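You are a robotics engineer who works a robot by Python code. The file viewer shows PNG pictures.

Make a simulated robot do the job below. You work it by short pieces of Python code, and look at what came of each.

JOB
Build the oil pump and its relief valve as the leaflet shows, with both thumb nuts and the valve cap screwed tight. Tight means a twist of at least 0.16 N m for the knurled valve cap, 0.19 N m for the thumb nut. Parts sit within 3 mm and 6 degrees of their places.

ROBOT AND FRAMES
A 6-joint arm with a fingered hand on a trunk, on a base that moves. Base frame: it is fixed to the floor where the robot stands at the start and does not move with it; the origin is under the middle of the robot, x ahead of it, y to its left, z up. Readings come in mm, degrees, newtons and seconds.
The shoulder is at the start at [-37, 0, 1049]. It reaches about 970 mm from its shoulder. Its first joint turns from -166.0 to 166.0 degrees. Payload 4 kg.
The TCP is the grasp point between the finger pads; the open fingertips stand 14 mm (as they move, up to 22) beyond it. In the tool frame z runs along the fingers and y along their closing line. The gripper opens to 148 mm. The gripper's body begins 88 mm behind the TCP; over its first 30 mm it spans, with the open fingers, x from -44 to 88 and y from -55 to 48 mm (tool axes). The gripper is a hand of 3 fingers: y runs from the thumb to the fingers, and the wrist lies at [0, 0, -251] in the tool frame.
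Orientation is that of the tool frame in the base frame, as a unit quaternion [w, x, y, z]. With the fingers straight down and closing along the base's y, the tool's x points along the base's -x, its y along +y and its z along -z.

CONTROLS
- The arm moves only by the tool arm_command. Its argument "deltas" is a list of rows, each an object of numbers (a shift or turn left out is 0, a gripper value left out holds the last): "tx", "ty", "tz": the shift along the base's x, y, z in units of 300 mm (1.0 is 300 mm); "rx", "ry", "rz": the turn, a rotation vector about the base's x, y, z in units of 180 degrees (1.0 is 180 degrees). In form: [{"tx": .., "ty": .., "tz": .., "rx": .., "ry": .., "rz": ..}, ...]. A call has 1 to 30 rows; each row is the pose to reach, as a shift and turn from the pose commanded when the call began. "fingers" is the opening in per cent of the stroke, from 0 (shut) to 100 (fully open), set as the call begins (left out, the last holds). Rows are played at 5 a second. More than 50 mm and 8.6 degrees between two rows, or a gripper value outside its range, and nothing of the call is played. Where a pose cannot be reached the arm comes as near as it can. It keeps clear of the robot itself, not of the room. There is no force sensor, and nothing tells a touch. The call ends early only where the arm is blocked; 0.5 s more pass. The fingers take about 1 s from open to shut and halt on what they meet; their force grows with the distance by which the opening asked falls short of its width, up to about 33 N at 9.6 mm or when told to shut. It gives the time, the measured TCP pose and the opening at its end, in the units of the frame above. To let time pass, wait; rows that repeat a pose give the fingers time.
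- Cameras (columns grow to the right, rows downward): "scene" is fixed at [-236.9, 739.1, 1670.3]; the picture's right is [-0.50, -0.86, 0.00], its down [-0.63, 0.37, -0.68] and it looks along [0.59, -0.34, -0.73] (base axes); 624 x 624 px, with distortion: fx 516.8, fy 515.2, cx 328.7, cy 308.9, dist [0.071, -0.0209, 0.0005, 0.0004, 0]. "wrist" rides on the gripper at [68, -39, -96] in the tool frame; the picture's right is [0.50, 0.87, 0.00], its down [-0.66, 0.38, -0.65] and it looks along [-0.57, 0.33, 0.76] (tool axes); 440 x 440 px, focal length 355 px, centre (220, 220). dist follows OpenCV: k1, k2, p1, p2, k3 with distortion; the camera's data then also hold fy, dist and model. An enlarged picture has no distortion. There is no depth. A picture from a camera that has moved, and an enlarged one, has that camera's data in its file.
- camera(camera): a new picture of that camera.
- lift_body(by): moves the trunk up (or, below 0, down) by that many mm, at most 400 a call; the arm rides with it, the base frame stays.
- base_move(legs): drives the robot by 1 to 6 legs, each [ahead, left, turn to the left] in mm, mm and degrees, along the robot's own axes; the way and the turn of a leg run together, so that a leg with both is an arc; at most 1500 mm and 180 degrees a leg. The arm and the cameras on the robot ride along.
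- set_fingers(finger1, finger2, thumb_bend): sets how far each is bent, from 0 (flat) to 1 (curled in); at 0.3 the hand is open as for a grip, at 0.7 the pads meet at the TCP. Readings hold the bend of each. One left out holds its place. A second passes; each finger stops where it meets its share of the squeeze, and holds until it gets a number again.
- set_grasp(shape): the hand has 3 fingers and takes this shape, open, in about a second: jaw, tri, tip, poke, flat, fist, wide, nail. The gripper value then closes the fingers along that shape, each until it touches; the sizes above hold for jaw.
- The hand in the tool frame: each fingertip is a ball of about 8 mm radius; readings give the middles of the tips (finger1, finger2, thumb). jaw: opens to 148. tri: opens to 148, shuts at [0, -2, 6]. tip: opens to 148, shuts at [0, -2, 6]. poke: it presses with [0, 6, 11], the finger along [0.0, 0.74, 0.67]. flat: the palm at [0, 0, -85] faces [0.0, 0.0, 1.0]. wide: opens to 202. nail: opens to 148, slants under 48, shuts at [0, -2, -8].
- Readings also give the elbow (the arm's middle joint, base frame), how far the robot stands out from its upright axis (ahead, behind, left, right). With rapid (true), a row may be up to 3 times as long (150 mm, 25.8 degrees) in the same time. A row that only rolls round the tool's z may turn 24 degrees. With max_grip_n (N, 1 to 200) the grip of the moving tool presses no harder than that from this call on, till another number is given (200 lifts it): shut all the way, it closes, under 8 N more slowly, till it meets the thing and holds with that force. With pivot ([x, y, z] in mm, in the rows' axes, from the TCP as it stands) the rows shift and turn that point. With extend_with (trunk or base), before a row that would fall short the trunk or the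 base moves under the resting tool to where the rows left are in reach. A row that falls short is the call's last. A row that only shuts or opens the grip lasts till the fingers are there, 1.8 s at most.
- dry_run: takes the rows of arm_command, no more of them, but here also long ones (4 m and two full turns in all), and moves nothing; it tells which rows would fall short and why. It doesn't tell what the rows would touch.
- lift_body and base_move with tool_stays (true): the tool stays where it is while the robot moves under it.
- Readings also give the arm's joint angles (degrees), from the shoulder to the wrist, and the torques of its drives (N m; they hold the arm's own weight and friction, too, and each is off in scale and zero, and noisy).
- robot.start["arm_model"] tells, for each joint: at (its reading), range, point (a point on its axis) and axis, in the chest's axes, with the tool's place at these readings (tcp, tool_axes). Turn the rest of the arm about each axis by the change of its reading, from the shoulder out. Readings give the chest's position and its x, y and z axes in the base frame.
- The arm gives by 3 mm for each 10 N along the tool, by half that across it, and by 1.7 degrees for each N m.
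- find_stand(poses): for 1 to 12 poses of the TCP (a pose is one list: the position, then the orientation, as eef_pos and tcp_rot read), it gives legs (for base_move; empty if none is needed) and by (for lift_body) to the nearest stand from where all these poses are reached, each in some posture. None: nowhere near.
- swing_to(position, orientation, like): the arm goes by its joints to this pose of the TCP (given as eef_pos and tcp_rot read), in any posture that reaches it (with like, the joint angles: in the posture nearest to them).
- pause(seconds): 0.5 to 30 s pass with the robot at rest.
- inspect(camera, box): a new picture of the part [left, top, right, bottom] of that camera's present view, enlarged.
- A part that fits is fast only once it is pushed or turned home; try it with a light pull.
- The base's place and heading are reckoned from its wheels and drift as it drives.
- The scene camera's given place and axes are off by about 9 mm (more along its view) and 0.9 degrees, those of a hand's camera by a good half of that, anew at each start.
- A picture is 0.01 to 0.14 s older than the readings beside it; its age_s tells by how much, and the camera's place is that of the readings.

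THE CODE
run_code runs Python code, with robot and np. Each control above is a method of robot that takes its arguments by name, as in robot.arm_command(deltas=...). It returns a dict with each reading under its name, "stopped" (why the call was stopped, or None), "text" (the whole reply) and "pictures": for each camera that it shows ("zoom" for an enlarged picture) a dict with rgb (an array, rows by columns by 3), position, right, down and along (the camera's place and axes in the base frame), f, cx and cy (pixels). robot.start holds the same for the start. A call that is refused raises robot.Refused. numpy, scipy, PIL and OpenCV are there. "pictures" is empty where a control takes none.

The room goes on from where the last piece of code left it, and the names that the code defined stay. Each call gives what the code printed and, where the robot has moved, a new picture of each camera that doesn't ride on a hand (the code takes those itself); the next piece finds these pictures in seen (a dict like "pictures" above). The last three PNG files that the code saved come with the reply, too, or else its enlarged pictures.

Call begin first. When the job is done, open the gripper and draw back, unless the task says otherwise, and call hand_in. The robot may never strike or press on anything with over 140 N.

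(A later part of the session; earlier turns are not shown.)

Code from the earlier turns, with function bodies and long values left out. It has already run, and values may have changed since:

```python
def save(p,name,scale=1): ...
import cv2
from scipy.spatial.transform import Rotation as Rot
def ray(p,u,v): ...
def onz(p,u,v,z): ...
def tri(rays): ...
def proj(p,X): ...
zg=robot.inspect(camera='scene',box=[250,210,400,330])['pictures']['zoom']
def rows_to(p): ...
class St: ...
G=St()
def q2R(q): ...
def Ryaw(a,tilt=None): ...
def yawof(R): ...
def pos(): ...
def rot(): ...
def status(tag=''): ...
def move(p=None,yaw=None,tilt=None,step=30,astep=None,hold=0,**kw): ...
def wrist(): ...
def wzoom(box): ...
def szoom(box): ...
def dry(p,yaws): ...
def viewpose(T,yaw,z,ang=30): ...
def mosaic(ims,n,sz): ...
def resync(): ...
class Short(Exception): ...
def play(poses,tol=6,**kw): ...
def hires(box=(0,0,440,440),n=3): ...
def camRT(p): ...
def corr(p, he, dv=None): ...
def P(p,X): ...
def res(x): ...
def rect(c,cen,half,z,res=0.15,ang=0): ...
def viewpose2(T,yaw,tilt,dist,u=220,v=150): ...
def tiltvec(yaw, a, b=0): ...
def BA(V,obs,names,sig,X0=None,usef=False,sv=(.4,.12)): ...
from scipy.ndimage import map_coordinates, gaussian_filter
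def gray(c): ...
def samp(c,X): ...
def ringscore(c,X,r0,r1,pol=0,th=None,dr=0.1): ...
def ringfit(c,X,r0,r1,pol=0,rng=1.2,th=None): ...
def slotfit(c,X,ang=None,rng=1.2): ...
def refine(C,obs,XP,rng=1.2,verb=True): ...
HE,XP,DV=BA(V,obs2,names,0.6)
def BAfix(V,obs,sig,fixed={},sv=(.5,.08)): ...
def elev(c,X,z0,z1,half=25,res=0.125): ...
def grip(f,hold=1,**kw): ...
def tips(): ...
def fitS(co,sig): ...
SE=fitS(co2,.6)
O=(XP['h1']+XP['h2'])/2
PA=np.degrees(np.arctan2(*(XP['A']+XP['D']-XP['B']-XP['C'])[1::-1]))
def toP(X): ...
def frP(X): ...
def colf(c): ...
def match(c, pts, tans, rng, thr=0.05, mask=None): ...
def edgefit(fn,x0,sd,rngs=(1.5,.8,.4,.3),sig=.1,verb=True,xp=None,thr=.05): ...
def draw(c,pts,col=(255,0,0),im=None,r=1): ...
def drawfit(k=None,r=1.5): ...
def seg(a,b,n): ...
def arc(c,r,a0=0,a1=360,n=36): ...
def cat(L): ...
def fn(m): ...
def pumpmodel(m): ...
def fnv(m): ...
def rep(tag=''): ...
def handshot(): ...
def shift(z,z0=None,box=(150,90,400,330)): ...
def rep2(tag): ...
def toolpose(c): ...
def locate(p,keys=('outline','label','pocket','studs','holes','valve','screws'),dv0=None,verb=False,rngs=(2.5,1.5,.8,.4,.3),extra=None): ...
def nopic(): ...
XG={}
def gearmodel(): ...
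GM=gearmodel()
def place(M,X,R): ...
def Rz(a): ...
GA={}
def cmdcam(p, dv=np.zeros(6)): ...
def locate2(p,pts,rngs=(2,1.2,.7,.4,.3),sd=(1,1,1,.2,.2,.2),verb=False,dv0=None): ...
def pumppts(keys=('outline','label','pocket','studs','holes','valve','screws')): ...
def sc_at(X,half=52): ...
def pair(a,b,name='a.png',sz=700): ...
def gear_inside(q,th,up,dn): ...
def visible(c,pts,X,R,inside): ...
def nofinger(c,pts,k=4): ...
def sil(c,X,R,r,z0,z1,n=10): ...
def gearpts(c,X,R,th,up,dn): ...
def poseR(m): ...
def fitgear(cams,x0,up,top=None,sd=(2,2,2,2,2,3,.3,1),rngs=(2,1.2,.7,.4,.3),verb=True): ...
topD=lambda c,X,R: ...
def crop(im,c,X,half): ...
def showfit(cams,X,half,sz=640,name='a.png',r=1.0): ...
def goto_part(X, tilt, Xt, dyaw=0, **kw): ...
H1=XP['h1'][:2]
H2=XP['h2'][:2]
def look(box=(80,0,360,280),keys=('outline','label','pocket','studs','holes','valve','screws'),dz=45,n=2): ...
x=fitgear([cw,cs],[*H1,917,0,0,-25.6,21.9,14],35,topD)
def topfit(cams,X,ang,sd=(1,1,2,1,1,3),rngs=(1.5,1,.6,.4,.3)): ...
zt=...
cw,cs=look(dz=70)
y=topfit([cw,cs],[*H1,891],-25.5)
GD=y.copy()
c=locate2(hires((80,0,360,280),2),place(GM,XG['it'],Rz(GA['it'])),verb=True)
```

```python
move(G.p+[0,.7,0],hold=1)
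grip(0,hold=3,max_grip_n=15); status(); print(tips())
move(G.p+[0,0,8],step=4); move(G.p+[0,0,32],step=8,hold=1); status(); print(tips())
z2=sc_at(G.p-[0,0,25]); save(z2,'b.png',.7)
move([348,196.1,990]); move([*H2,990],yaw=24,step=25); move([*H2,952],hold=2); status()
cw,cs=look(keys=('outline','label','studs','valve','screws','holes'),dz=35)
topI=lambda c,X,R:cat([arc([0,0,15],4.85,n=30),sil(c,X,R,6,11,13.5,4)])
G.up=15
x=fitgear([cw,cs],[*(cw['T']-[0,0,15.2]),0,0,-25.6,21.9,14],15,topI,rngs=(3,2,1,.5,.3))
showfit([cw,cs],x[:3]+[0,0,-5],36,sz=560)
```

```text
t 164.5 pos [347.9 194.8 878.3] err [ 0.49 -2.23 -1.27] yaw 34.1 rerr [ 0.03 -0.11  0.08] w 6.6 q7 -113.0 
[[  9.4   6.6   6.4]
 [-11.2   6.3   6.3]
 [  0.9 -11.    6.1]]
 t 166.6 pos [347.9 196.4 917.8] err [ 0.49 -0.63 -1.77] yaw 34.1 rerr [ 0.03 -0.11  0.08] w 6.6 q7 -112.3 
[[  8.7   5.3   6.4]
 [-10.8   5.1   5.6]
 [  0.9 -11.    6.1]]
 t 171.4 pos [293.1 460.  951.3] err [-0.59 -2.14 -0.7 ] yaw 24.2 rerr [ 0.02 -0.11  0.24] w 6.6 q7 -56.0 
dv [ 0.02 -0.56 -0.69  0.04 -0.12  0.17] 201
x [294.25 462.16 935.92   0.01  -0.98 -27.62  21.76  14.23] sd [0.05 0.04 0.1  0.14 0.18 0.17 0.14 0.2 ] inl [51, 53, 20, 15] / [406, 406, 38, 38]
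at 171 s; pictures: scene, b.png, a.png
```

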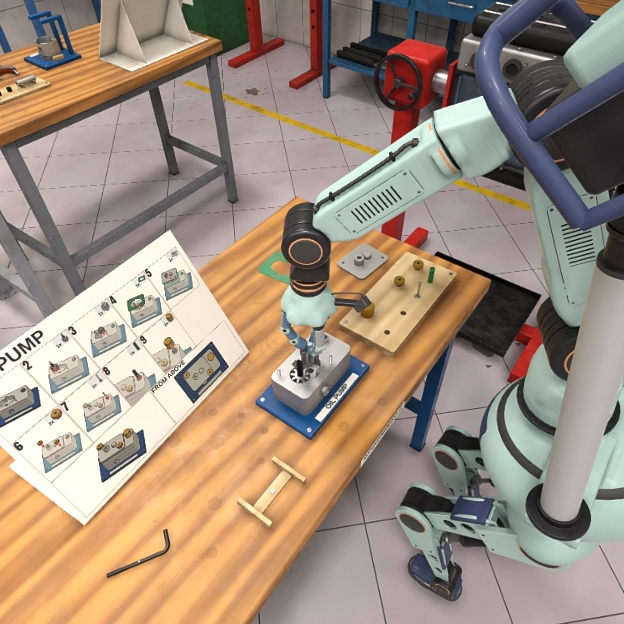

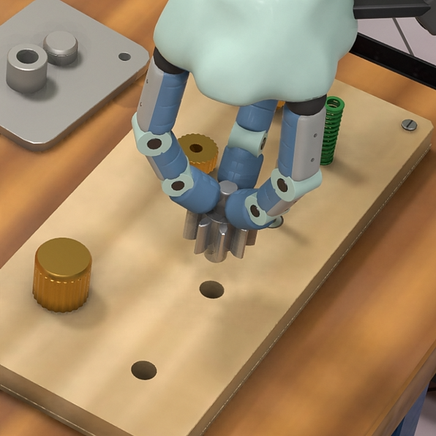

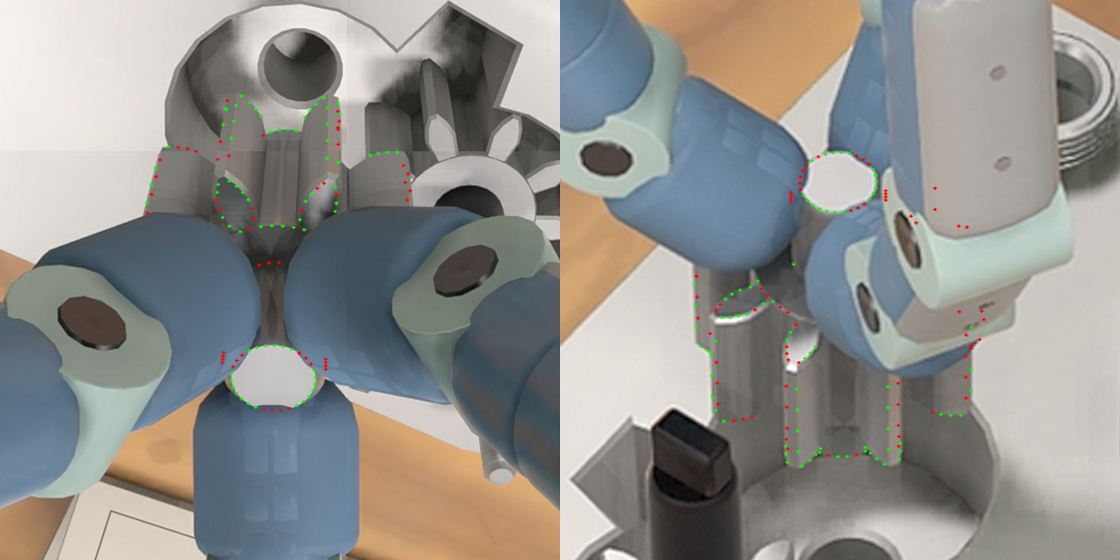

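```python
goto_part(x[:3],x[3:5],[*H2,917],dyaw=-25.55-x[5]); status()
cw,cs=look(keys=('outline','label','studs','valve','screws','pocket'),dz=30)
x=fitgear([cw,cs],[*H2,916.5,0,0,-25.6,21.9,14],15,topI); print(x[:2]-H2)
showfit([cw,cs],x[:3]+[0,0,-5],40,sz=520)
```

```text
t 172.4 pos [293.5 459.9 933.2] err [ 0.1  -2.22  0.12] yaw 26.0 rerr [ 0.06 -0.03 -0.05] w 6.6 q7 -58.9 
dv [ 0.32 -0.11 -1.08 -0.04 -0.14 -0.06] 220
x [293.93 462.45 916.84  -0.01  -0.32 -25.95  21.84  14.51] sd [0.05 0.04 0.1  0.14 0.18 0.17 0.14 0.19] inl [48, 42, 20, 12] / [406, 406, 38, 38]
[0.24 0.31]
at 172 s; pictures: scene, a.png
```

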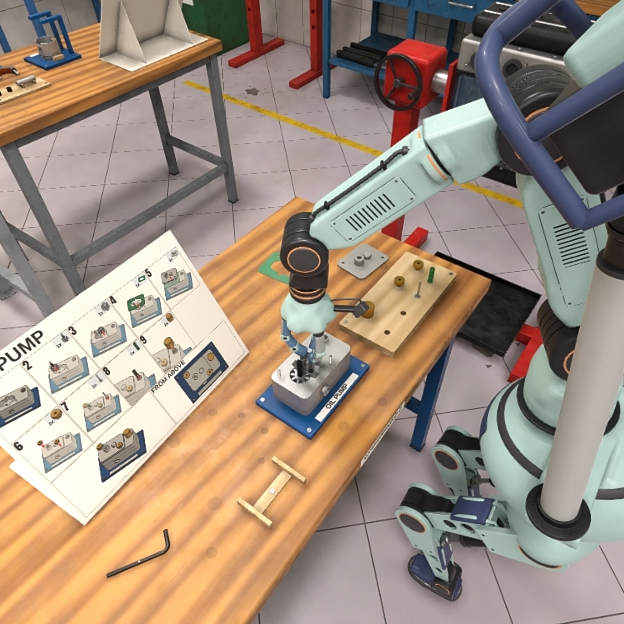

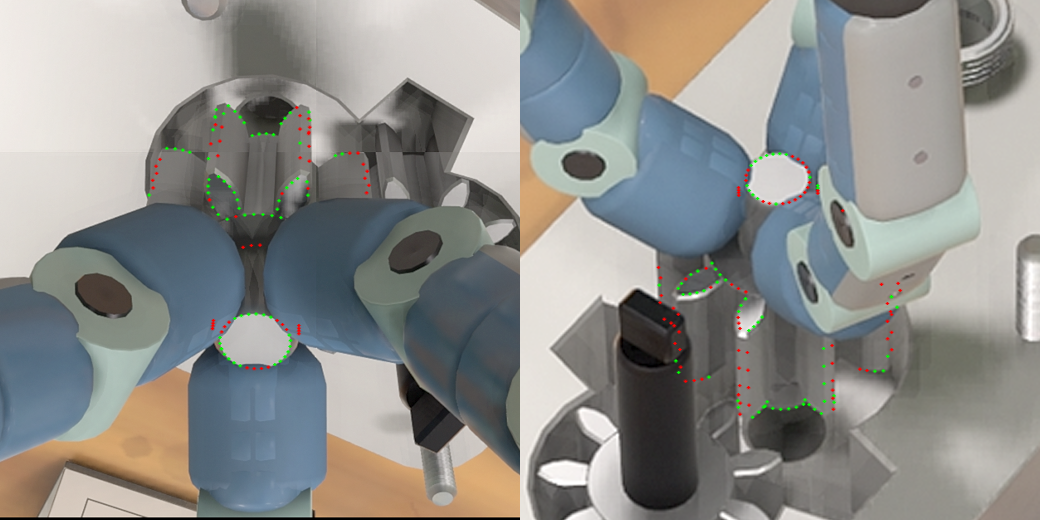

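```python
def idfit(cams,X,ang):
    M=cat([GM,arc([0,0,15],4.85,n=30)]); x0=[*X,0,0,ang]; ms=[]
    for c in cams:
        p,_=place(M,np.array(X),Rz(ang)); ms.append(visible(c,p,np.array(X),Rz(ang),lambda q:gear_inside(q,22,14.8,14))&nofinger(c,p,1))
    return edgefit(lambda m:[(c,*place(M,m[:3],poseR(m)),k) for c,k in zip(cams,ms)],x0,(1,1,2,1,1,3),rngs=(2,1.2,.6,.4,.3))
KK=('outline','label','studs','valve','screws','pocket')
zt=x[2]; d=np.r_[H2-x[:2],0]
for dz in (-8,-8):
    move(G.p+[0,0,dz]+d,step=2,hold=1); zt+=dz; d=0; status()
    cw,cs=look(keys=KK,dz=20); y=idfit([cw,cs],[*H2,zt],-25.8); print(y[:2]-H2,y[2]-zt)
    if abs(y[2]-zt)>1.2: break
else:
    move(G.p+[0,0,891.1-y[2]],step=2,hold=1); zt=891.1; status()
    cw,cs=look(keys=KK,dz=20); y=idfit([cw,cs],[*H2,zt],-25.5); print(y[:2]-H2,y[2]-zt)
showfit([cw,cs],y[:3],40,sz=480)
```

```text
t 174.1 pos [292.7 461.1 924.3] err [-0.47 -0.72 -0.78] yaw 26.0 rerr [ 0.06 -0.03 -0.05] w 6.6 q7 -58.8 
dv [ 0.53  0.2  -0.67  0.02 -0.14 -0.03] 195
x [294.   462.41 909.12  -0.36  -0.62 -26.24] sd [0.09 0.07 0.11 0.36 0.42 0.3 ] inl [34, 30] / [192, 192]
[0.31 0.27] 0.28246834102583307
 t 175.1 pos [292.  461.1 916.2] err [-1.17 -0.72 -0.88] yaw 26.0 rerr [-0.16 -0.09 -0.05] w 6.6 q7 -58.8 
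dv [ 0.59  0.42 -0.95 -0.02 -0.12 -0.01] 201
x [294.04 462.62 900.87  -0.4   -0.54 -26.11] sd [0.08 0.09 0.11 0.43 0.4  0.3 ] inl [37, 26] / [192, 192]
[0.35 0.48] 0.03358829634896665
 t 176.5 pos [293.9 460.7 906.5] err [ 0.73 -1.12 -0.81] yaw 26.0 rerr [ 0.06 -0.03 -0.05] w 6.6 q7 -58.7 
dv [ 0.51  0.16 -1.05  0.05 -0.17 -0.03] 153
x [294.03 462.4  891.09  -0.11  -0.95 -26.21] sd [0.08 0.1  0.1  0.46 0.38 0.34] inl [37, 25] / [192, 192]
[0.33 0.25] -0.009671146502114425
at 177 s; pictures: scene, a.png
```

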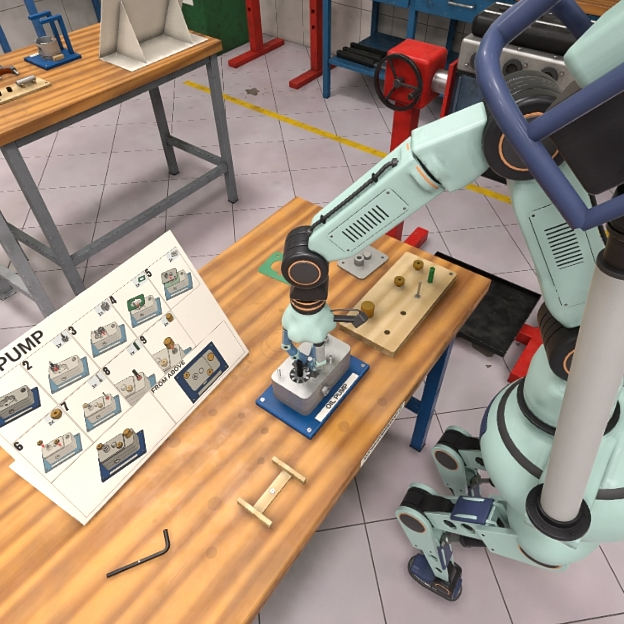

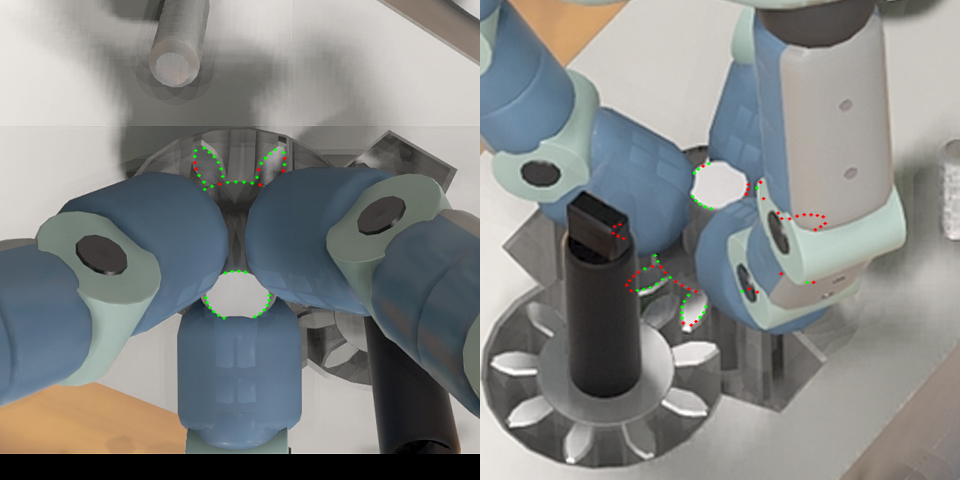

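```python
grip(18,hold=2); move(G.p+[0,0,55],step=12,hold=1); status()
cw,cs=look(keys=KK,dz=70); y=idfit([cw,cs],[*H2,891],-26); print(y[:2]-H2); GI=y.copy()
csg=cs
move([330,440,1000],tilt=[0,0,0],fingers=100.)
g1=onz(corr(zg,SE),172/1.5,378/1.5,825); g2=onz(corr(zg,SE),262/1.5,537/1.5,825); print(g1,g2)
Gc=(g1+g2)/2; U=[]
for yaw in (20,-60,-140):
    p=viewpose(Gc,yaw,930,30); move(p,yaw=yaw,hold=1); status(); U.append(cmdcam(hires((0,0,440,440),3)))
save(mosaic([csg]+[rect(u,Gc,70,825,.25) for u in U],4,420),'a.png')
```

```text
t 179.1 pos [293.1 460.3 964.1] err [-0.07 -1.52  1.79] yaw 26.0 rerr [ 0.09 -0.15 -0.05] w 26.9 q7 -59.1 
dv [-0.06 -0.47  0.31  0.08 -0.2  -0.02] 294
x [293.93 462.32 890.69   0.05  -0.17 -25.73] sd [0.03 0.03 0.06 0.17 0.17 0.1 ] inl [153, 96] / [192, 192]
[0.24 0.17]
[680.18 346.22 825.  ] [578.92 357.45 825.  ]
 t 182.8 pos [604.5 321.9 929.5] err [-0.59 -0.79 -0.5 ] yaw 20.1 rerr [-0.04  0.23  0.15] w 147.7 q7 -90.8 
 t 185.3 pos [596.1 370.1 930.2] err [-0.5  -0.76  0.2 ] yaw -60.0 rerr [ 0.1  -0.06 -0.  ] w 147.7 q7 -5.7 
 t 187.7 pos [640.8 386.5 929.9] err [-1.76 -1.09 -0.1 ] yaw -140.2 rerr [ 0.19 -0.18 -0.23] w 147.7 q7 74.2
at 188 s; pictures: scene, a.png
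```

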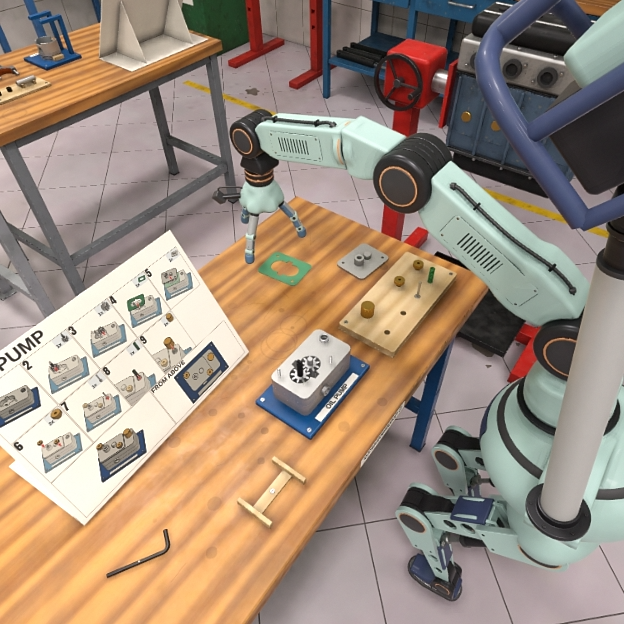

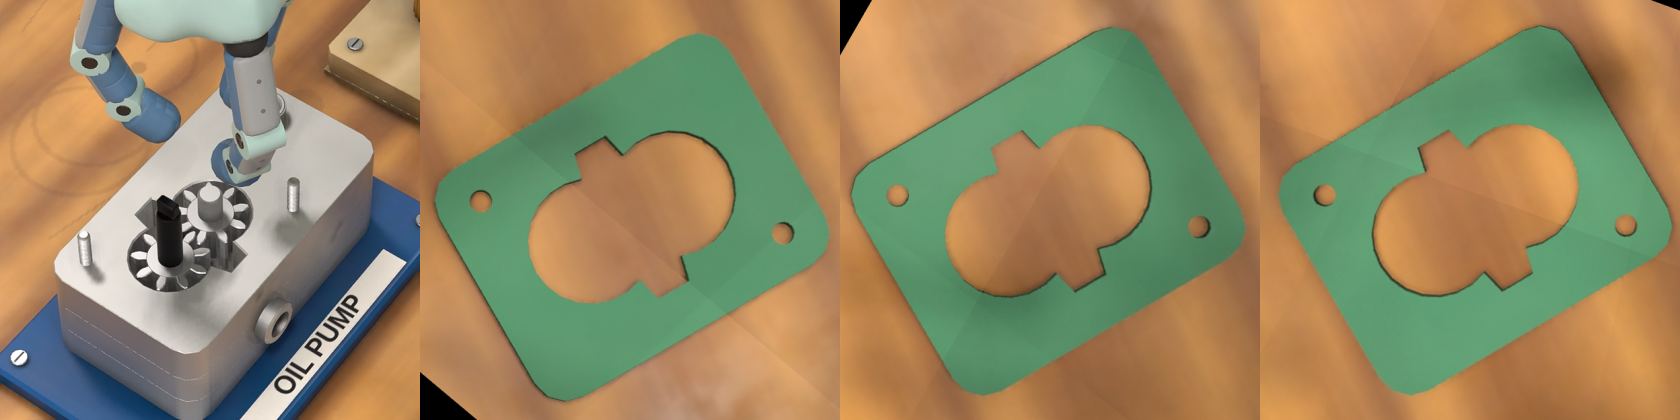

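```python
def gasketmodel(hx=56.2,hy=44,pr=19.5,hr=3.6,ny=28.1):
    return cat([seg([-hx+12,hy,0],[hx-12,hy,0],30),seg([-hx+12,-hy,0],[hx-12,-hy,0],30),seg([hx,-hy+12,0],[hx,hy-12,0],22),seg([-hx,-hy+12,0],[-hx,hy-12,0],22),
      arc([-16,0,0],pr,70,290,36),arc([16,0,0],pr,-110,110,36),seg([-4,ny,0],[4,ny,0],4),seg([-4,-ny,0],[4,-ny,0],4),arc([-41.2,30.17,0],hr,n=20),arc([41.2,-30.17,0],hr,n=20)])
for u in U: colf(u)
cs=sc_at([*Gc[:2],823]); cams=U+[cs]
xg=edgefit(lambda m:[(c,*place(gasketmodel(*m[4:]),m[:3],Rz(m[3]))) for c in cams],[Gc[0]+1,Gc[1]-.5,822.7,29.9,56.2,44,19.5,3.6,28.1],[2,2,2,2,1,1,1,.5,1],rngs=(2.5,1.5,1,.6,.4))
GK=gasketmodel(*xg[4:])
gp=xg[:3]+Rz(xg[3]).apply([16,35.5,0]); print(gp)
G.last=robot.set_grasp(shape='nail')
move([gp[0],gp[1],900],yaw=xg[3],fingers=31.,hold=2); move([gp[0],gp[1],845],step=12,hold=2); status(); print(tips())
w=hires((60,60,380,380),2); c=locate2(w,place(GK,xg[:3],Rz(xg[3])),verb=True)
pair(c,sc_at(G.p),sz=640)
```

```text
x [631.   350.45 822.11  30.27  56.99  44.34  20.78   3.5   28.15] sd [0.02 0.02 0.03 0.04 0.03 0.03 0.02 0.03 0.08] inl [119, 78, 139, 69] / [224, 224, 224, 224]
[626.93 389.17 822.11]
 t 195.4 pos [626.4 388.2 845.2] err [-0.53 -0.97  0.2 ] yaw 30.3 rerr [ 0.03 -0.11  0.  ] w 47.4 q7 -95.5 
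[[ 25.9  14.6  -8.9]
 [-26.3  15.4  -7.6]
 [ -0.1 -31.1  -8.6]]
x [ 1.27  0.35 -0.73  0.04 -0.05  0.16] sd [0.2  0.16 0.24 0.18 0.17 0.09] inl [59] / [224]
at 195 s; pictures: scene, a.png
```

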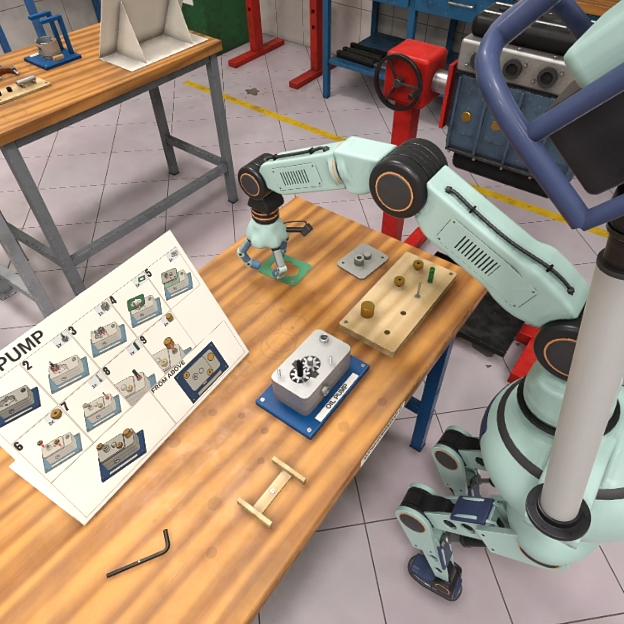

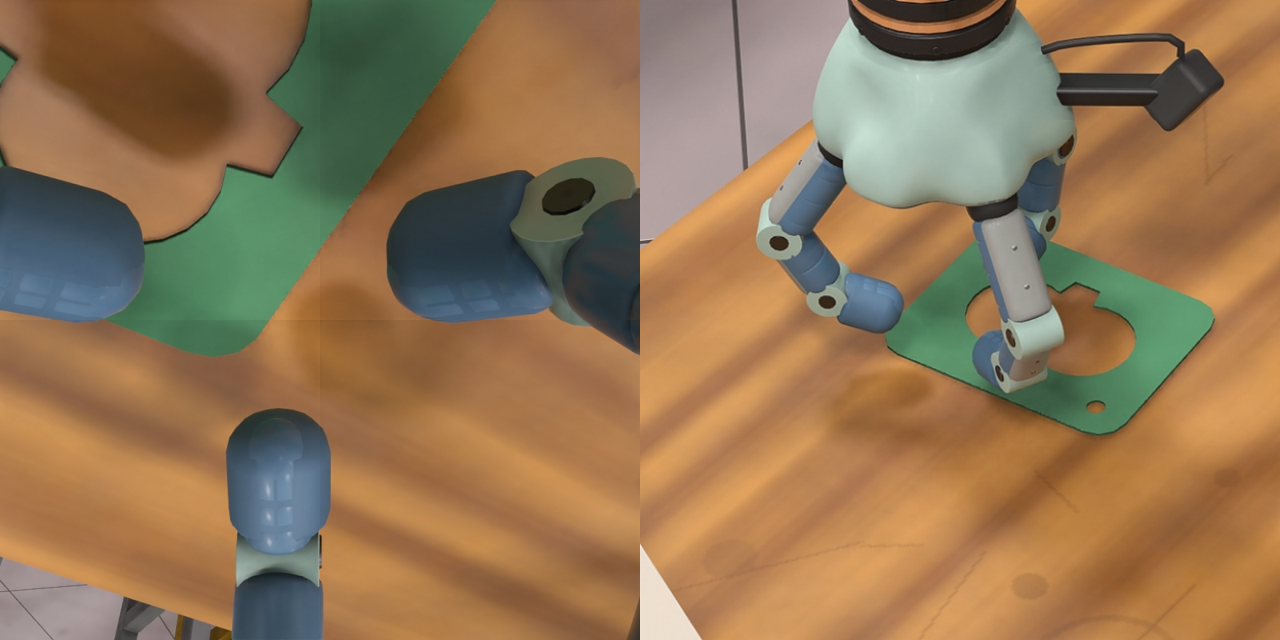

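```python
gp=xg[:3]+Rz(xg[3]).apply([16,37.3,0]); gp[:2]-=c['dv'][:2]
move([gp[0],gp[1],830],step=5,hold=2)
def tipimg():
    return hires((60,60,380,380),2)
def fshift(w,w0):
    out=[]
    for box in [(60,250,230,440),(500,250,660,440),(290,540,480,700)]:
        m=lambda im:(im[...,2].astype(np.float32)-im[...,0]>8).astype(np.float32)*(im[...,2].astype(int)>im[...,1])
        a=gaussian_filter(m(w0['rgb']),3).astype(np.float32); b=gaussian_filter(m(w['rgb']),3).astype(np.float32); mk=np.zeros(a.shape,np.uint8); mk[box[1]:box[3],box[0]:box[2]]=1
        try: out.append(-cv2.findTransformECC(b,a,np.eye(2,3,dtype=np.float32),cv2.MOTION_TRANSLATION,(3,60,1e-5),mk,1)[1][:,2]*.118)
        except Exception: out.append([np.nan]*2)
    return np.array(out).ravel()
w0=tipimg(); dv=c['dv']
for z in (826,824,822.5,821):
    move([gp[0],gp[1],z],step=2,hold=2); w=tipimg(); c=locate2(w,place(GK,xg[:3],Rz(xg[3])),dv0=dv); dv=c['dv']
    print(z,'T',c['T'],c['inl'],'fshift',fshift(w,w0),'tipz',tips()[:,2],'tq',G.last['joint torques'][1],G.last['joint torques'][3])
pair(c,sc_at(G.p),sz=520)
```

```text
826 T [625.64 390.   826.11] 67 fshift [ 0.01  0.02 -0.06 -0.1  -0.01  0.03] tipz [-8.9 -7.6 -8.6] tq -30.56 -4.69
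824 T [625.63 389.99 824.05] 71 fshift [ 0.02 -0.03 -0.12 -0.28 -0.02  0.02] tipz [-8.9 -7.6 -8.6] tq -30.59 -4.71
822.5 T [625.17 390.32 822.68] 69 fshift [ 0.01  0.07 -0.17 -0.36 -0.03  0.  ] tipz [-8.9 -7.6 -8.6] tq -29.89 -5.23
821 T [625.23 390.15 821.08] 72 fshift [ 0.04 -0.03 -0.27 -0.39 -0.03  0.02] tipz [-8.9 -7.6 -8.6] tq -30.65 -4.67
at 200 s; pictures: scene, a.png
```

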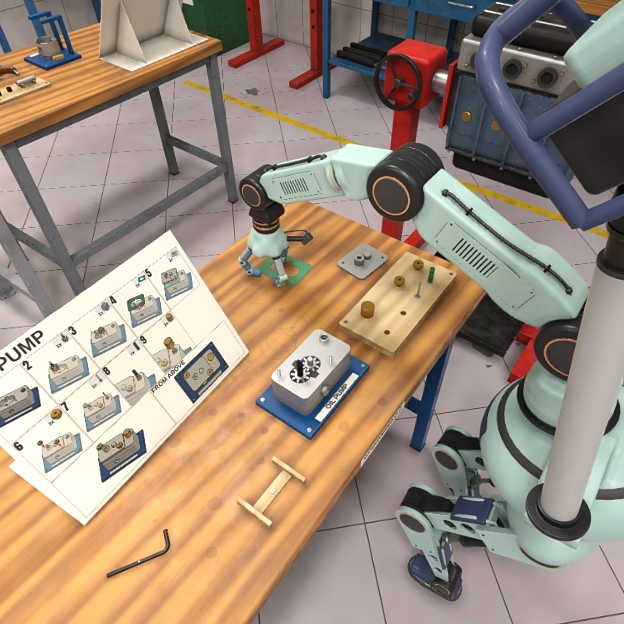

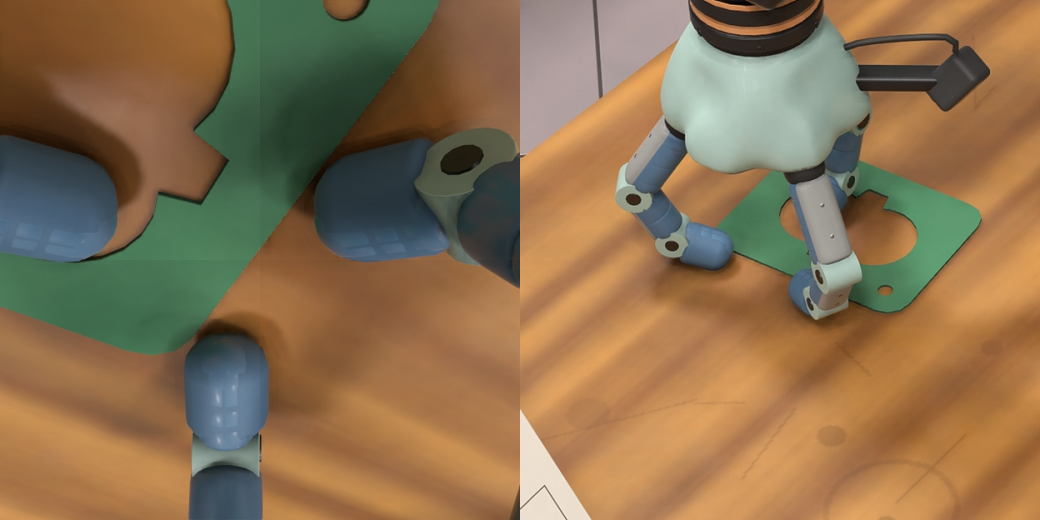

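```python
for z in (819.5,818):
    move([gp[0],gp[1],z],step=2,hold=2); w=tipimg(); c=locate2(w,place(GK,xg[:3],Rz(xg[3])),dv0=dv); dv=c['dv']
    print(z,'T',c['T'],c['inl'],'fshift',fshift(w,w0),'tipz',tips()[:,2],'tq',G.last['joint torques'][1],G.last['joint torques'][3])
nopic()
```

```text
819.5 T [625.13 390.13 819.91] 72 fshift [ 0.02 -0.03 -0.29 -0.37 -0.03  0.04] tipz [-9.  -7.6 -8.6] tq -29.31 -4.92
818 T [625.12 390.15 819.56] 72 fshift [ 0.04 -0.03 -0.29 -0.23 -0.04  0.1 ] tipz [-9.  -8.5 -8.6] tq -27.07 -3.93
at 201 s; pictures: scene, a.png
```

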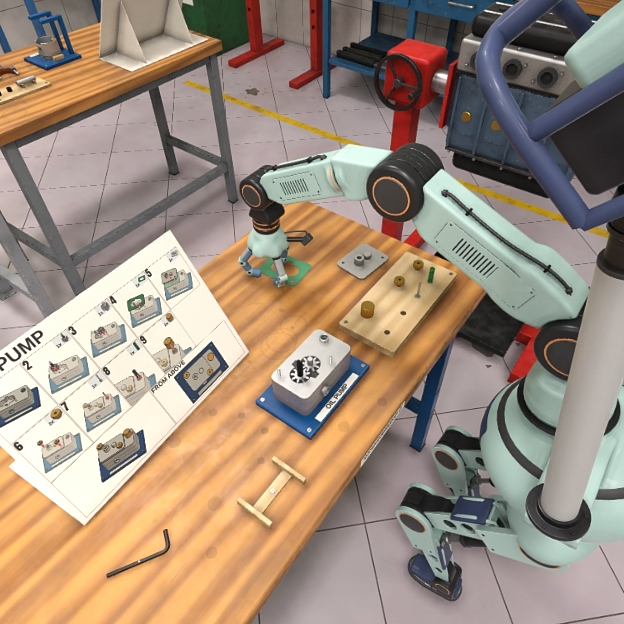

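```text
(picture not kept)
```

```python
move([gp[0],gp[1],817.3],hold=1)
grip(0,hold=6,max_grip_n=5); status(); print(tips(),G.last['joint torques'])
w=tipimg(); pair(w,sc_at(G.p),sz=600)
```

```text
t 203.7 pos [624.3 389.  818.5] err [-0.45 -1.38  1.2 ] yaw 30.3 rerr [-0.05 -0.25  0.  ] w 28.2 q7 -95.1 
[[ 14.9  11.9  -8.9]
 [-15.7  10.9 -10.6]
 [ -0.1 -24.8  -8.9]] [-1.68, -27.13, -0.18, -4.16, 0.1, -0.32, 0.09]
at 204 s; pictures: scene, a.png
```

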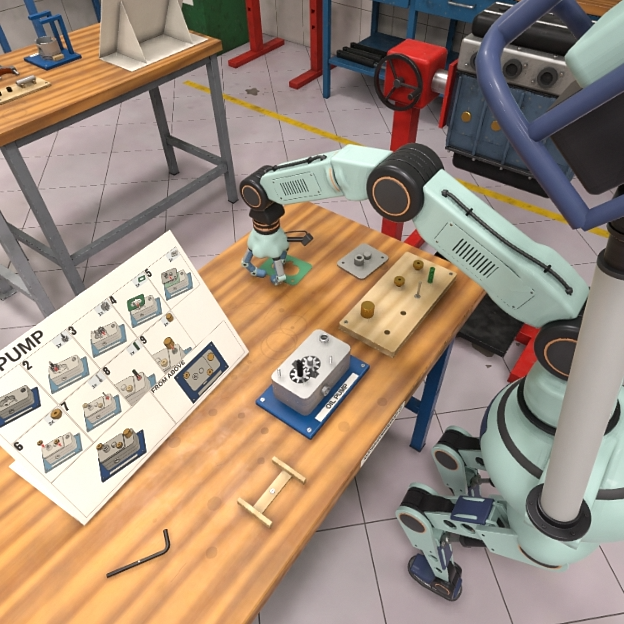

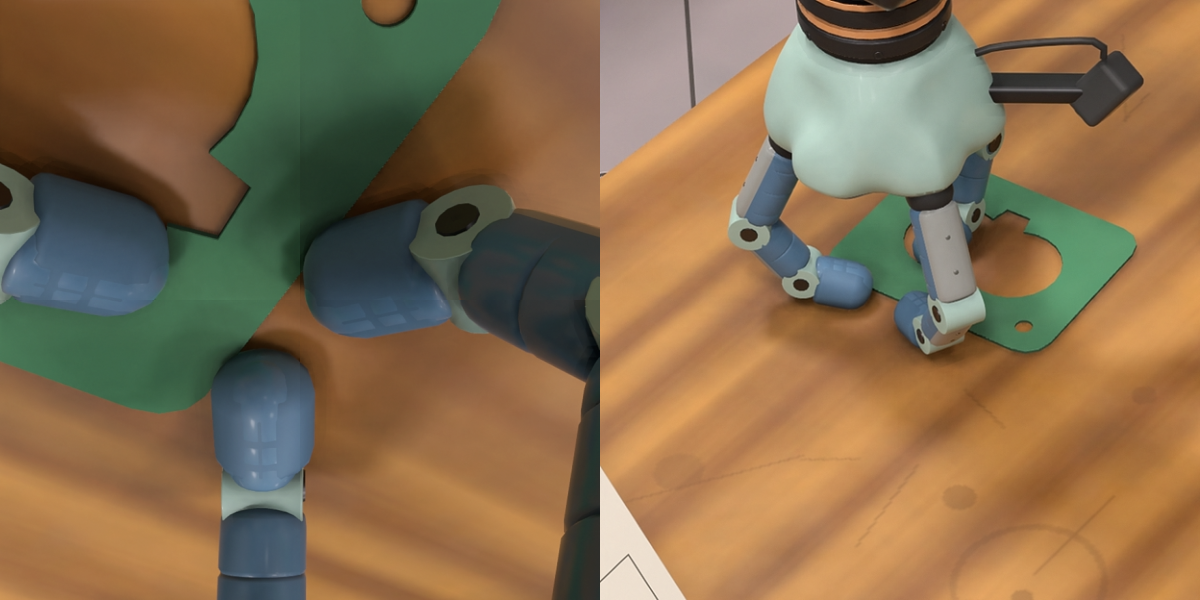

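```python
move(G.p+[0,0,12],step=4,hold=2); status(); print(tips())
cw=cmdcam(hires((0,0,440,440),2),np.r_[dv[:2],0,0,0,0]); cs=sc_at([*xg[:2],830])
pair(cw,cs,sz=600)
```

```text
t 204.8 pos [623.7 388.5 829.8] err [-1.05 -1.88  0.5 ] yaw 30.3 rerr [ 0.03 -0.11  0.  ] w 26.8 q7 -95.3 
[[ 15.7  10.6  -9. ]
 [-18.2   9.5  -8.6]
 [  0.3 -24.8  -7.9]]
at 205 s; pictures: scene, a.png
```

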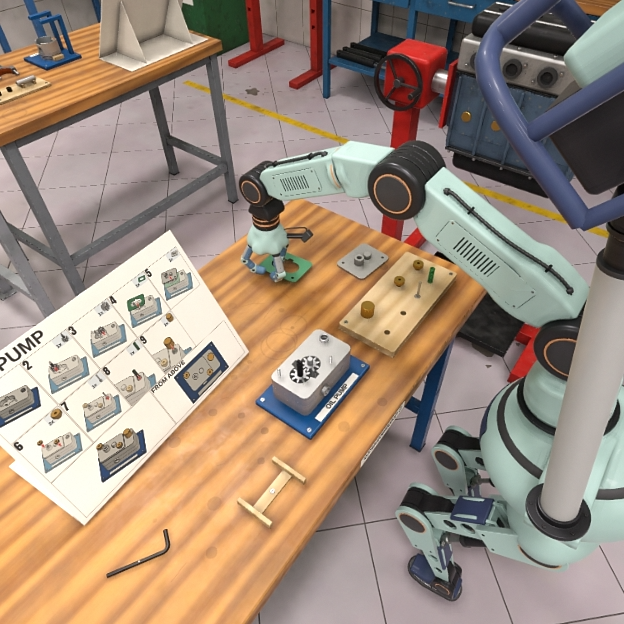

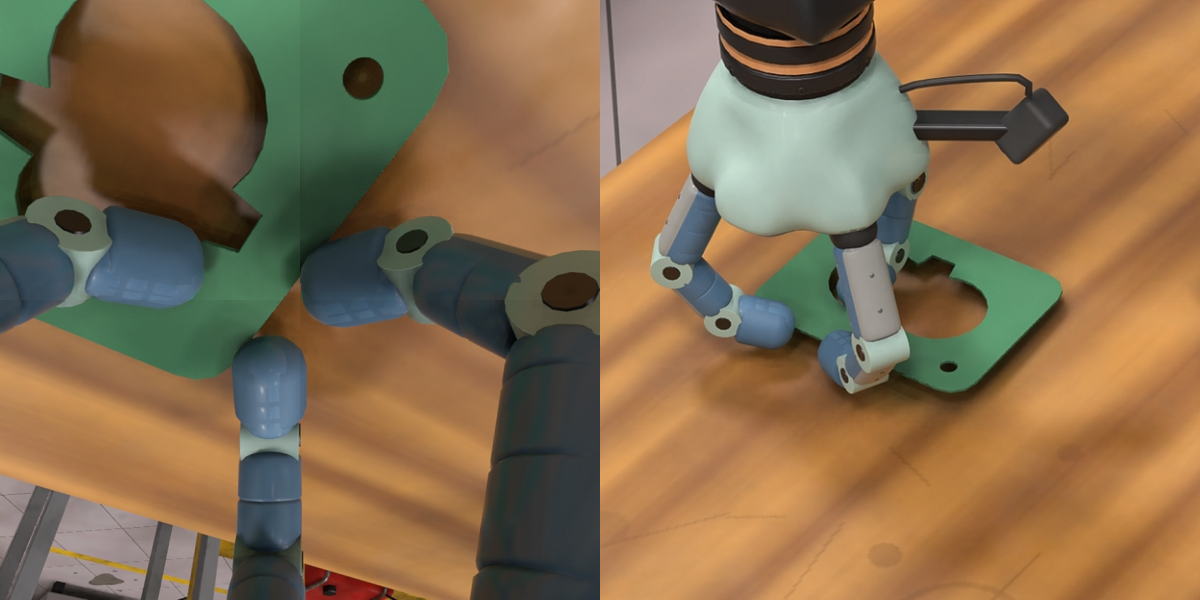

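```python
def green(c):
    q=dict(c); im=c['rgb'].astype(np.float32); g=np.minimum(im[...,1]-im[...,0],(im[...,1]-im[...,2])*2)
    g=gaussian_filter(np.clip(g,12,40)/28*.8,.9); q['cf']=[g,g,g]; return q
def gasketmodel(hx=57,hy=44.3,pr=20.8,hr=3.5,ny=28.2):
    return cat([seg([-hx+13,hy,0],[hx-13,hy,0],30),seg([-hx+13,-hy,0],[hx-13,-hy,0],30),seg([hx,-hy+13,0],[hx,hy-13,0],22),seg([-hx,-hy+13,0],[-hx,hy-13,0],22),
      arc([-16,0,0],pr,70,290,36),arc([16,0,0],pr,-110,110,36),seg([-4,ny,0],[4,ny,0],6),seg([-4,-ny,0],[4,-ny,0],6),arc([-41.2,30.17,0],hr,n=30),arc([41.2,-30.17,0],hr,n=30)])
UG=[green(u) for u in U]
def fng(m):
    M=gasketmodel(*m[4:9]); return [(cmdcam(c,np.r_[m[9+3*i:12+3*i],0,0,0]),*place(M,m[:3],Rz(m[3]))) for i,c in enumerate(UG)]
xg2=edgefit(fng,list(xg)+[0]*9,[2,2,2,2,1,1,1,.5,1]+[.5]*9,rngs=(1.5,1,.6,.4),verb=False); print(xg2,[int((abs(e)<.15).sum()) for e in G.fit[2]])
GK=gasketmodel(*xg2[4:9])
def fitplate(cams,M,x0,sd=(3,3,4,5,5,4),rngs=(4,3,2,1,.6,.4),masks=None):
    return edgefit(lambda m:[(c,*place(M,m[:3],poseR(m)),None if masks is None else masks[i]) for i,c in enumerate(cams)],x0,sd,rngs=rngs)
cw=green(cw);cs=green(cs)
xk=fitplate([cw,cs],GK,[xg[0],xg[1],832,0,0,xg[3]])
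showfit([cw,cs],xk[:3],70,sz=520)
```

```text
[630.62 350.44 822.72  30.29  56.25  44.14  21.04   3.76  28.2   -0.32   0.28  -0.28   0.54  -0.28   0.09  -0.19   0.     0.15] [207, 247, 219]
x [632.26 347.72 830.79   2.01   1.92  29.03] sd [0.05 0.04 0.05 0.06 0.05 0.06] inl [62, 100] / [248, 248]
at 205 s; pictures: a.png
```

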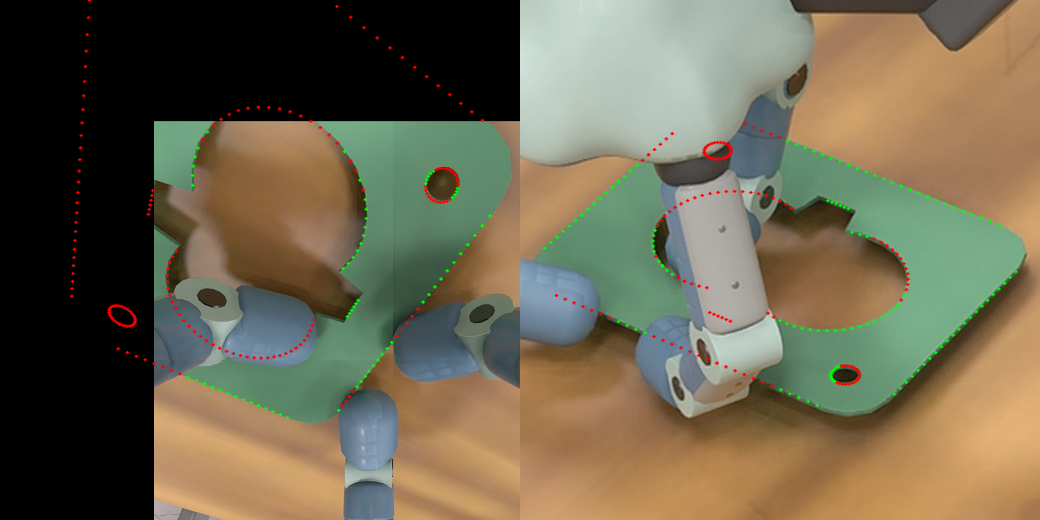

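```python
def inhand(x):  # pose of the part in the commanded tool frame
    return G.R.inv().apply(x[:3]-G.p),G.R.inv()*poseR(x)
def predict(h):
    X=G.p+G.R.apply(h[0]); R=G.R*h[1]; zz=R.apply([0,0,1]); ax=np.cross([0,0,1],zz); t=np.degrees(ax/np.linalg.norm(ax)*np.arcsin(np.linalg.norm(ax))) if np.linalg.norm(ax)>1e-9 else np.zeros(3)
    a=(Rot.from_rotvec(np.radians(t)).inv()*R).as_rotvec(degrees=True)[2]; return np.r_[X,t[:2],a]
hk=inhand(xk)
move(G.p+[0,0,135],step=8); status()
tp=frP([16,37,962]); move(tp,yaw=PA+1.2,step=10,astep=4,hold=3); status(); print(tips())
cw=locate2(hires((0,0,440,440),3),pumppts(('outline','label','studs','valve','screws')),verb=True); cs=sc_at([*O[:2],935])
cw=green(cw);cs=green(cs)
xk=fitplate([cw,cs],GK,predict(hk)); print(predict(hk))
showfit([cw,cs],xk[:3]-[0,0,15],80,sz=600)
```

```text
t 208.6 pos [623.9 388.7 964.1] err [-0.85 -1.68 -0.2 ] yaw 30.3 rerr [ 0.06 -0.22  0.  ] w 26.8 q7 -95.3 
 t 215.8 pos [326.6 476.1 960.7] err [-0.79 -1.34 -1.3 ] yaw -64.3 rerr [ 0.13 -0.22  0.08] w 26.8 q7 29.5 
[[ 15.7  10.6  -9. ]
 [-18.2   9.5  -8.6]
 [  0.3 -24.8  -7.9]]
x [-0.2  -0.7  -1.34  0.06 -0.08  0.2 ] sd [0.14 0.32 0.28 0.07 0.08 0.1 ] inl [56] / [534]
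x [283.91 473.4  962.09   1.66  -2.85 -65.44] sd [0.05 0.04 0.08 0.07 0.09 0.05] inl [88, 117] / [248, 248]
[284.27 473.39 963.49   1.75  -2.16 -65.58]
at 216 s; pictures: scene, a.png
```

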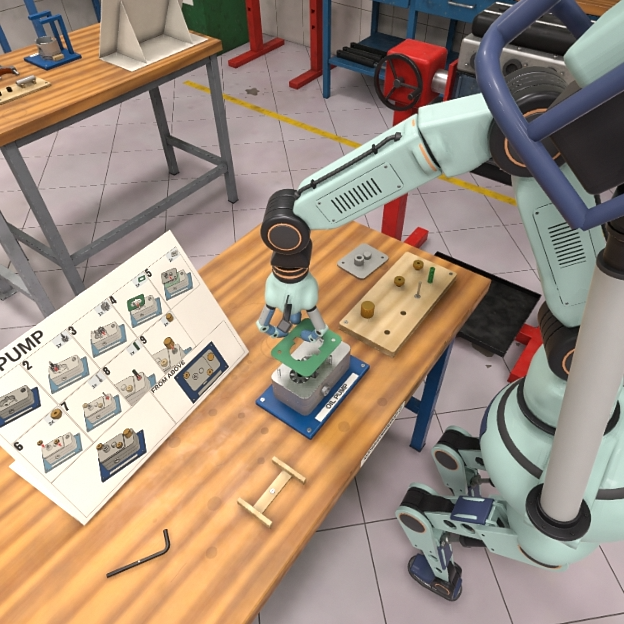

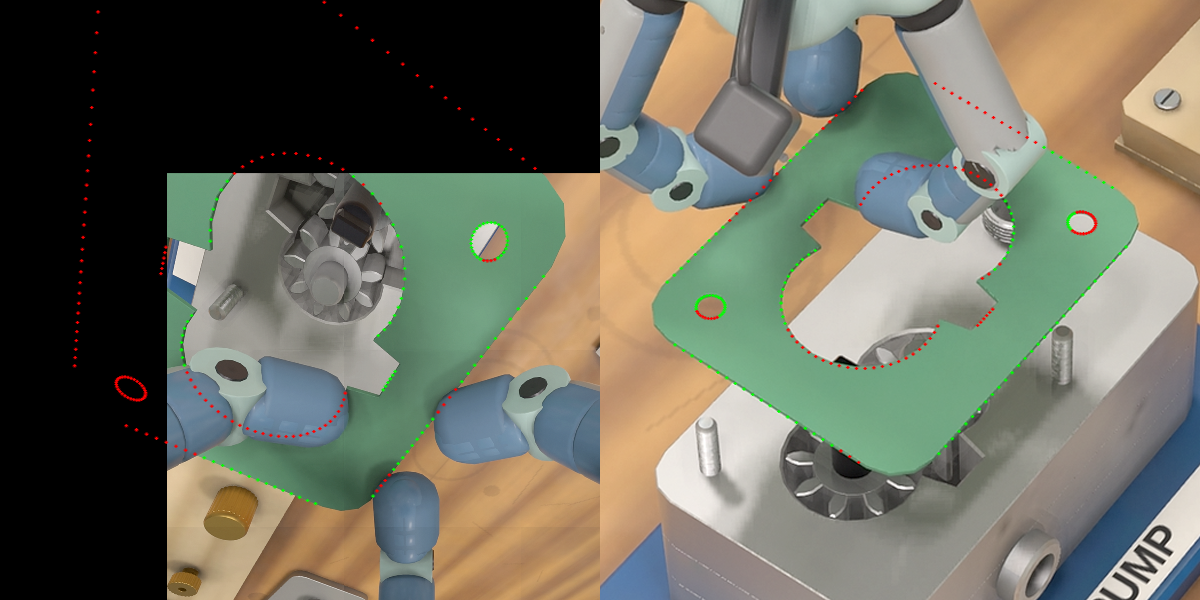

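```python
def gearworld():
    return cat([place(cat([GM,arc([0,0,0],6,n=20)]),GD[:3],Rz(GD[5])),place(cat([GM,arc([0,0,15],4.85,n=30)]),GI[:3],Rz(GI[5]))])
def lookg(zc):
    cw=locate2(hires((0,0,440,440),3),cat([pumppts(('outline','label','studs','valve','pocket')),gearworld()]),verb=True); cs=sc_at([*O[:2],zc]); return green(cw),green(cs)
goto_part(xk[:3],xk[3:5],[*O[:2],940],dyaw=PA-xk[5],step=6,astep=2); move(G.p+[0,0,-21],step=5,hold=2); status()
cw,cs=lookg(912)
xk=fitplate([cw,cs],GK,[*O[:2],919,0,0,PA],rngs=(3,2,1,.6,.4))
def holeerr(x,hs=((-41.2,30.17,0),(41.2,-30.17,0))):
    return [poseR(x).apply(h)+x[:3]-XP[k] for h,k in zip(hs,('s1','s2'))]
print(holeerr(xk))
showfit([cw,cs],xk[:3],70,sz=600)
```

```text
t 218.8 pos [329.9 479.2 917.4] err [-0.62 -1.42  0.77] yaw -64.3 rerr [ 0.1  -0.38  0.19] w 26.8 q7 28.0 
x [-0.13 -1.47 -0.94 -0.07 -0.16  0.2 ] sd [0.05 0.05 0.14 0.07 0.09 0.04] inl [306] / [980]
x [287.17 476.14 919.37  -0.37  -0.25 -65.62] sd [0.05 0.04 0.08 0.07 0.08 0.06] inl [75, 123] / [248, 248]
[array([ 0.15, -0.57,  6.9 ]), array([ 0.02, -0.54,  7.63])]
at 219 s; pictures: scene, a.png
```

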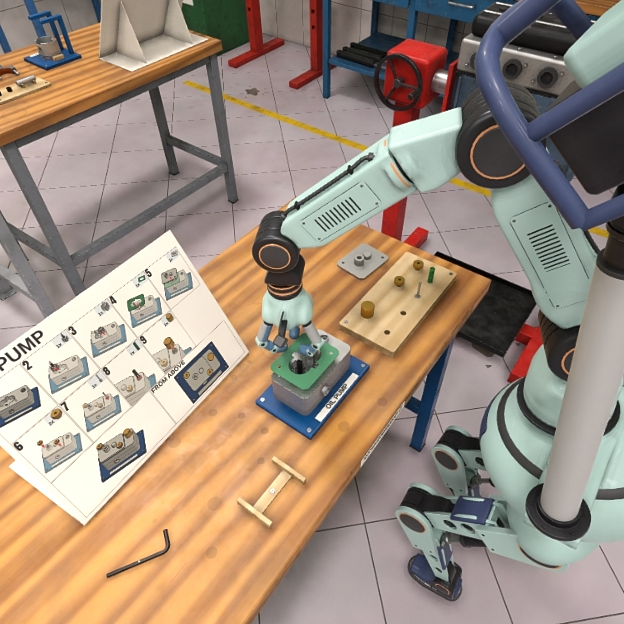

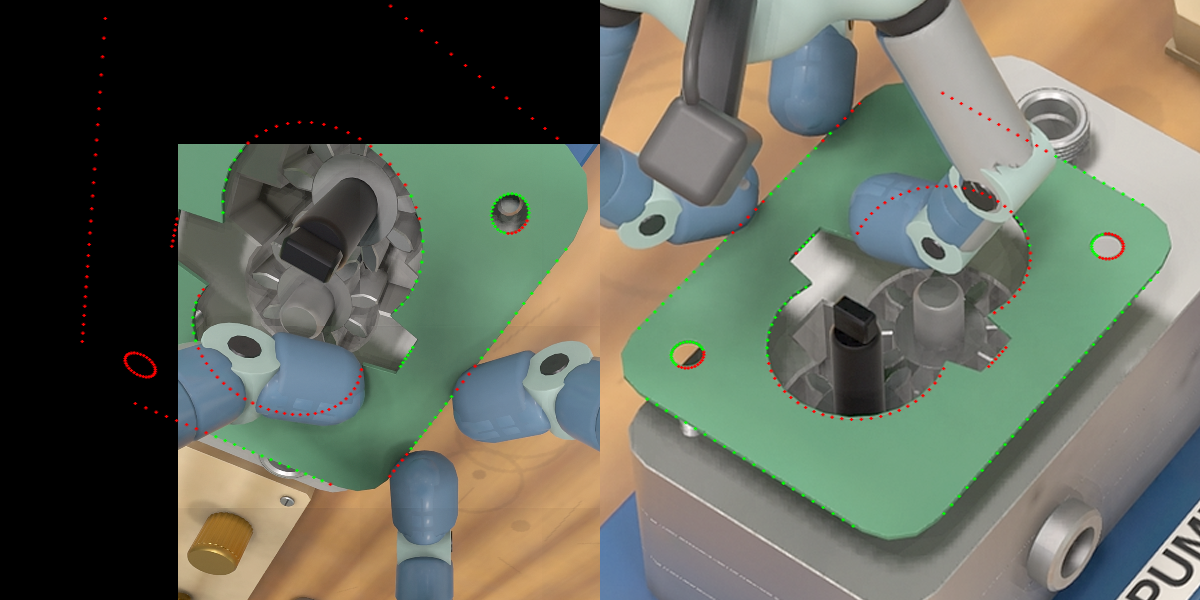

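```python
move(G.p+[-.05,.55,-4],step=2,hold=1); move(G.p+[0,0,-5.5],step=1.5,hold=2); status()
cw,cs=lookg(905)
xk=fitplate([cw,cs],GK,[*O[:2],910,0,0,PA],rngs=(3,2,1,.6,.4)); print(holeerr(xk),G.last['joint torques'])
pair(cw,cs,sz=600)
```

```text
t 221.0 pos [330.1 479.7 906.6] err [-0.37 -1.47 -0.53] yaw -64.3 rerr [ 0.1  -0.38  0.19] w 26.8 q7 28.0 
x [ 0.25 -1.18 -1.5  -0.01 -0.21  0.25] sd [0.03 0.05 0.12 0.07 0.08 0.03] inl [348] / [980]
x [287.56 476.81 909.36  -0.1   -0.1  -65.46] sd [0.04 0.04 0.07 0.08 0.09 0.06] inl [101, 98] / [248, 248]
[array([ 0.4 ,  0.13, -2.9 ]), array([ 0.55,  0.1 , -2.59])] [-1.81, -21.34, -0.26, -4.23, 0.06, 0.19, 0.04]
at 221 s; pictures: scene, a.png
```

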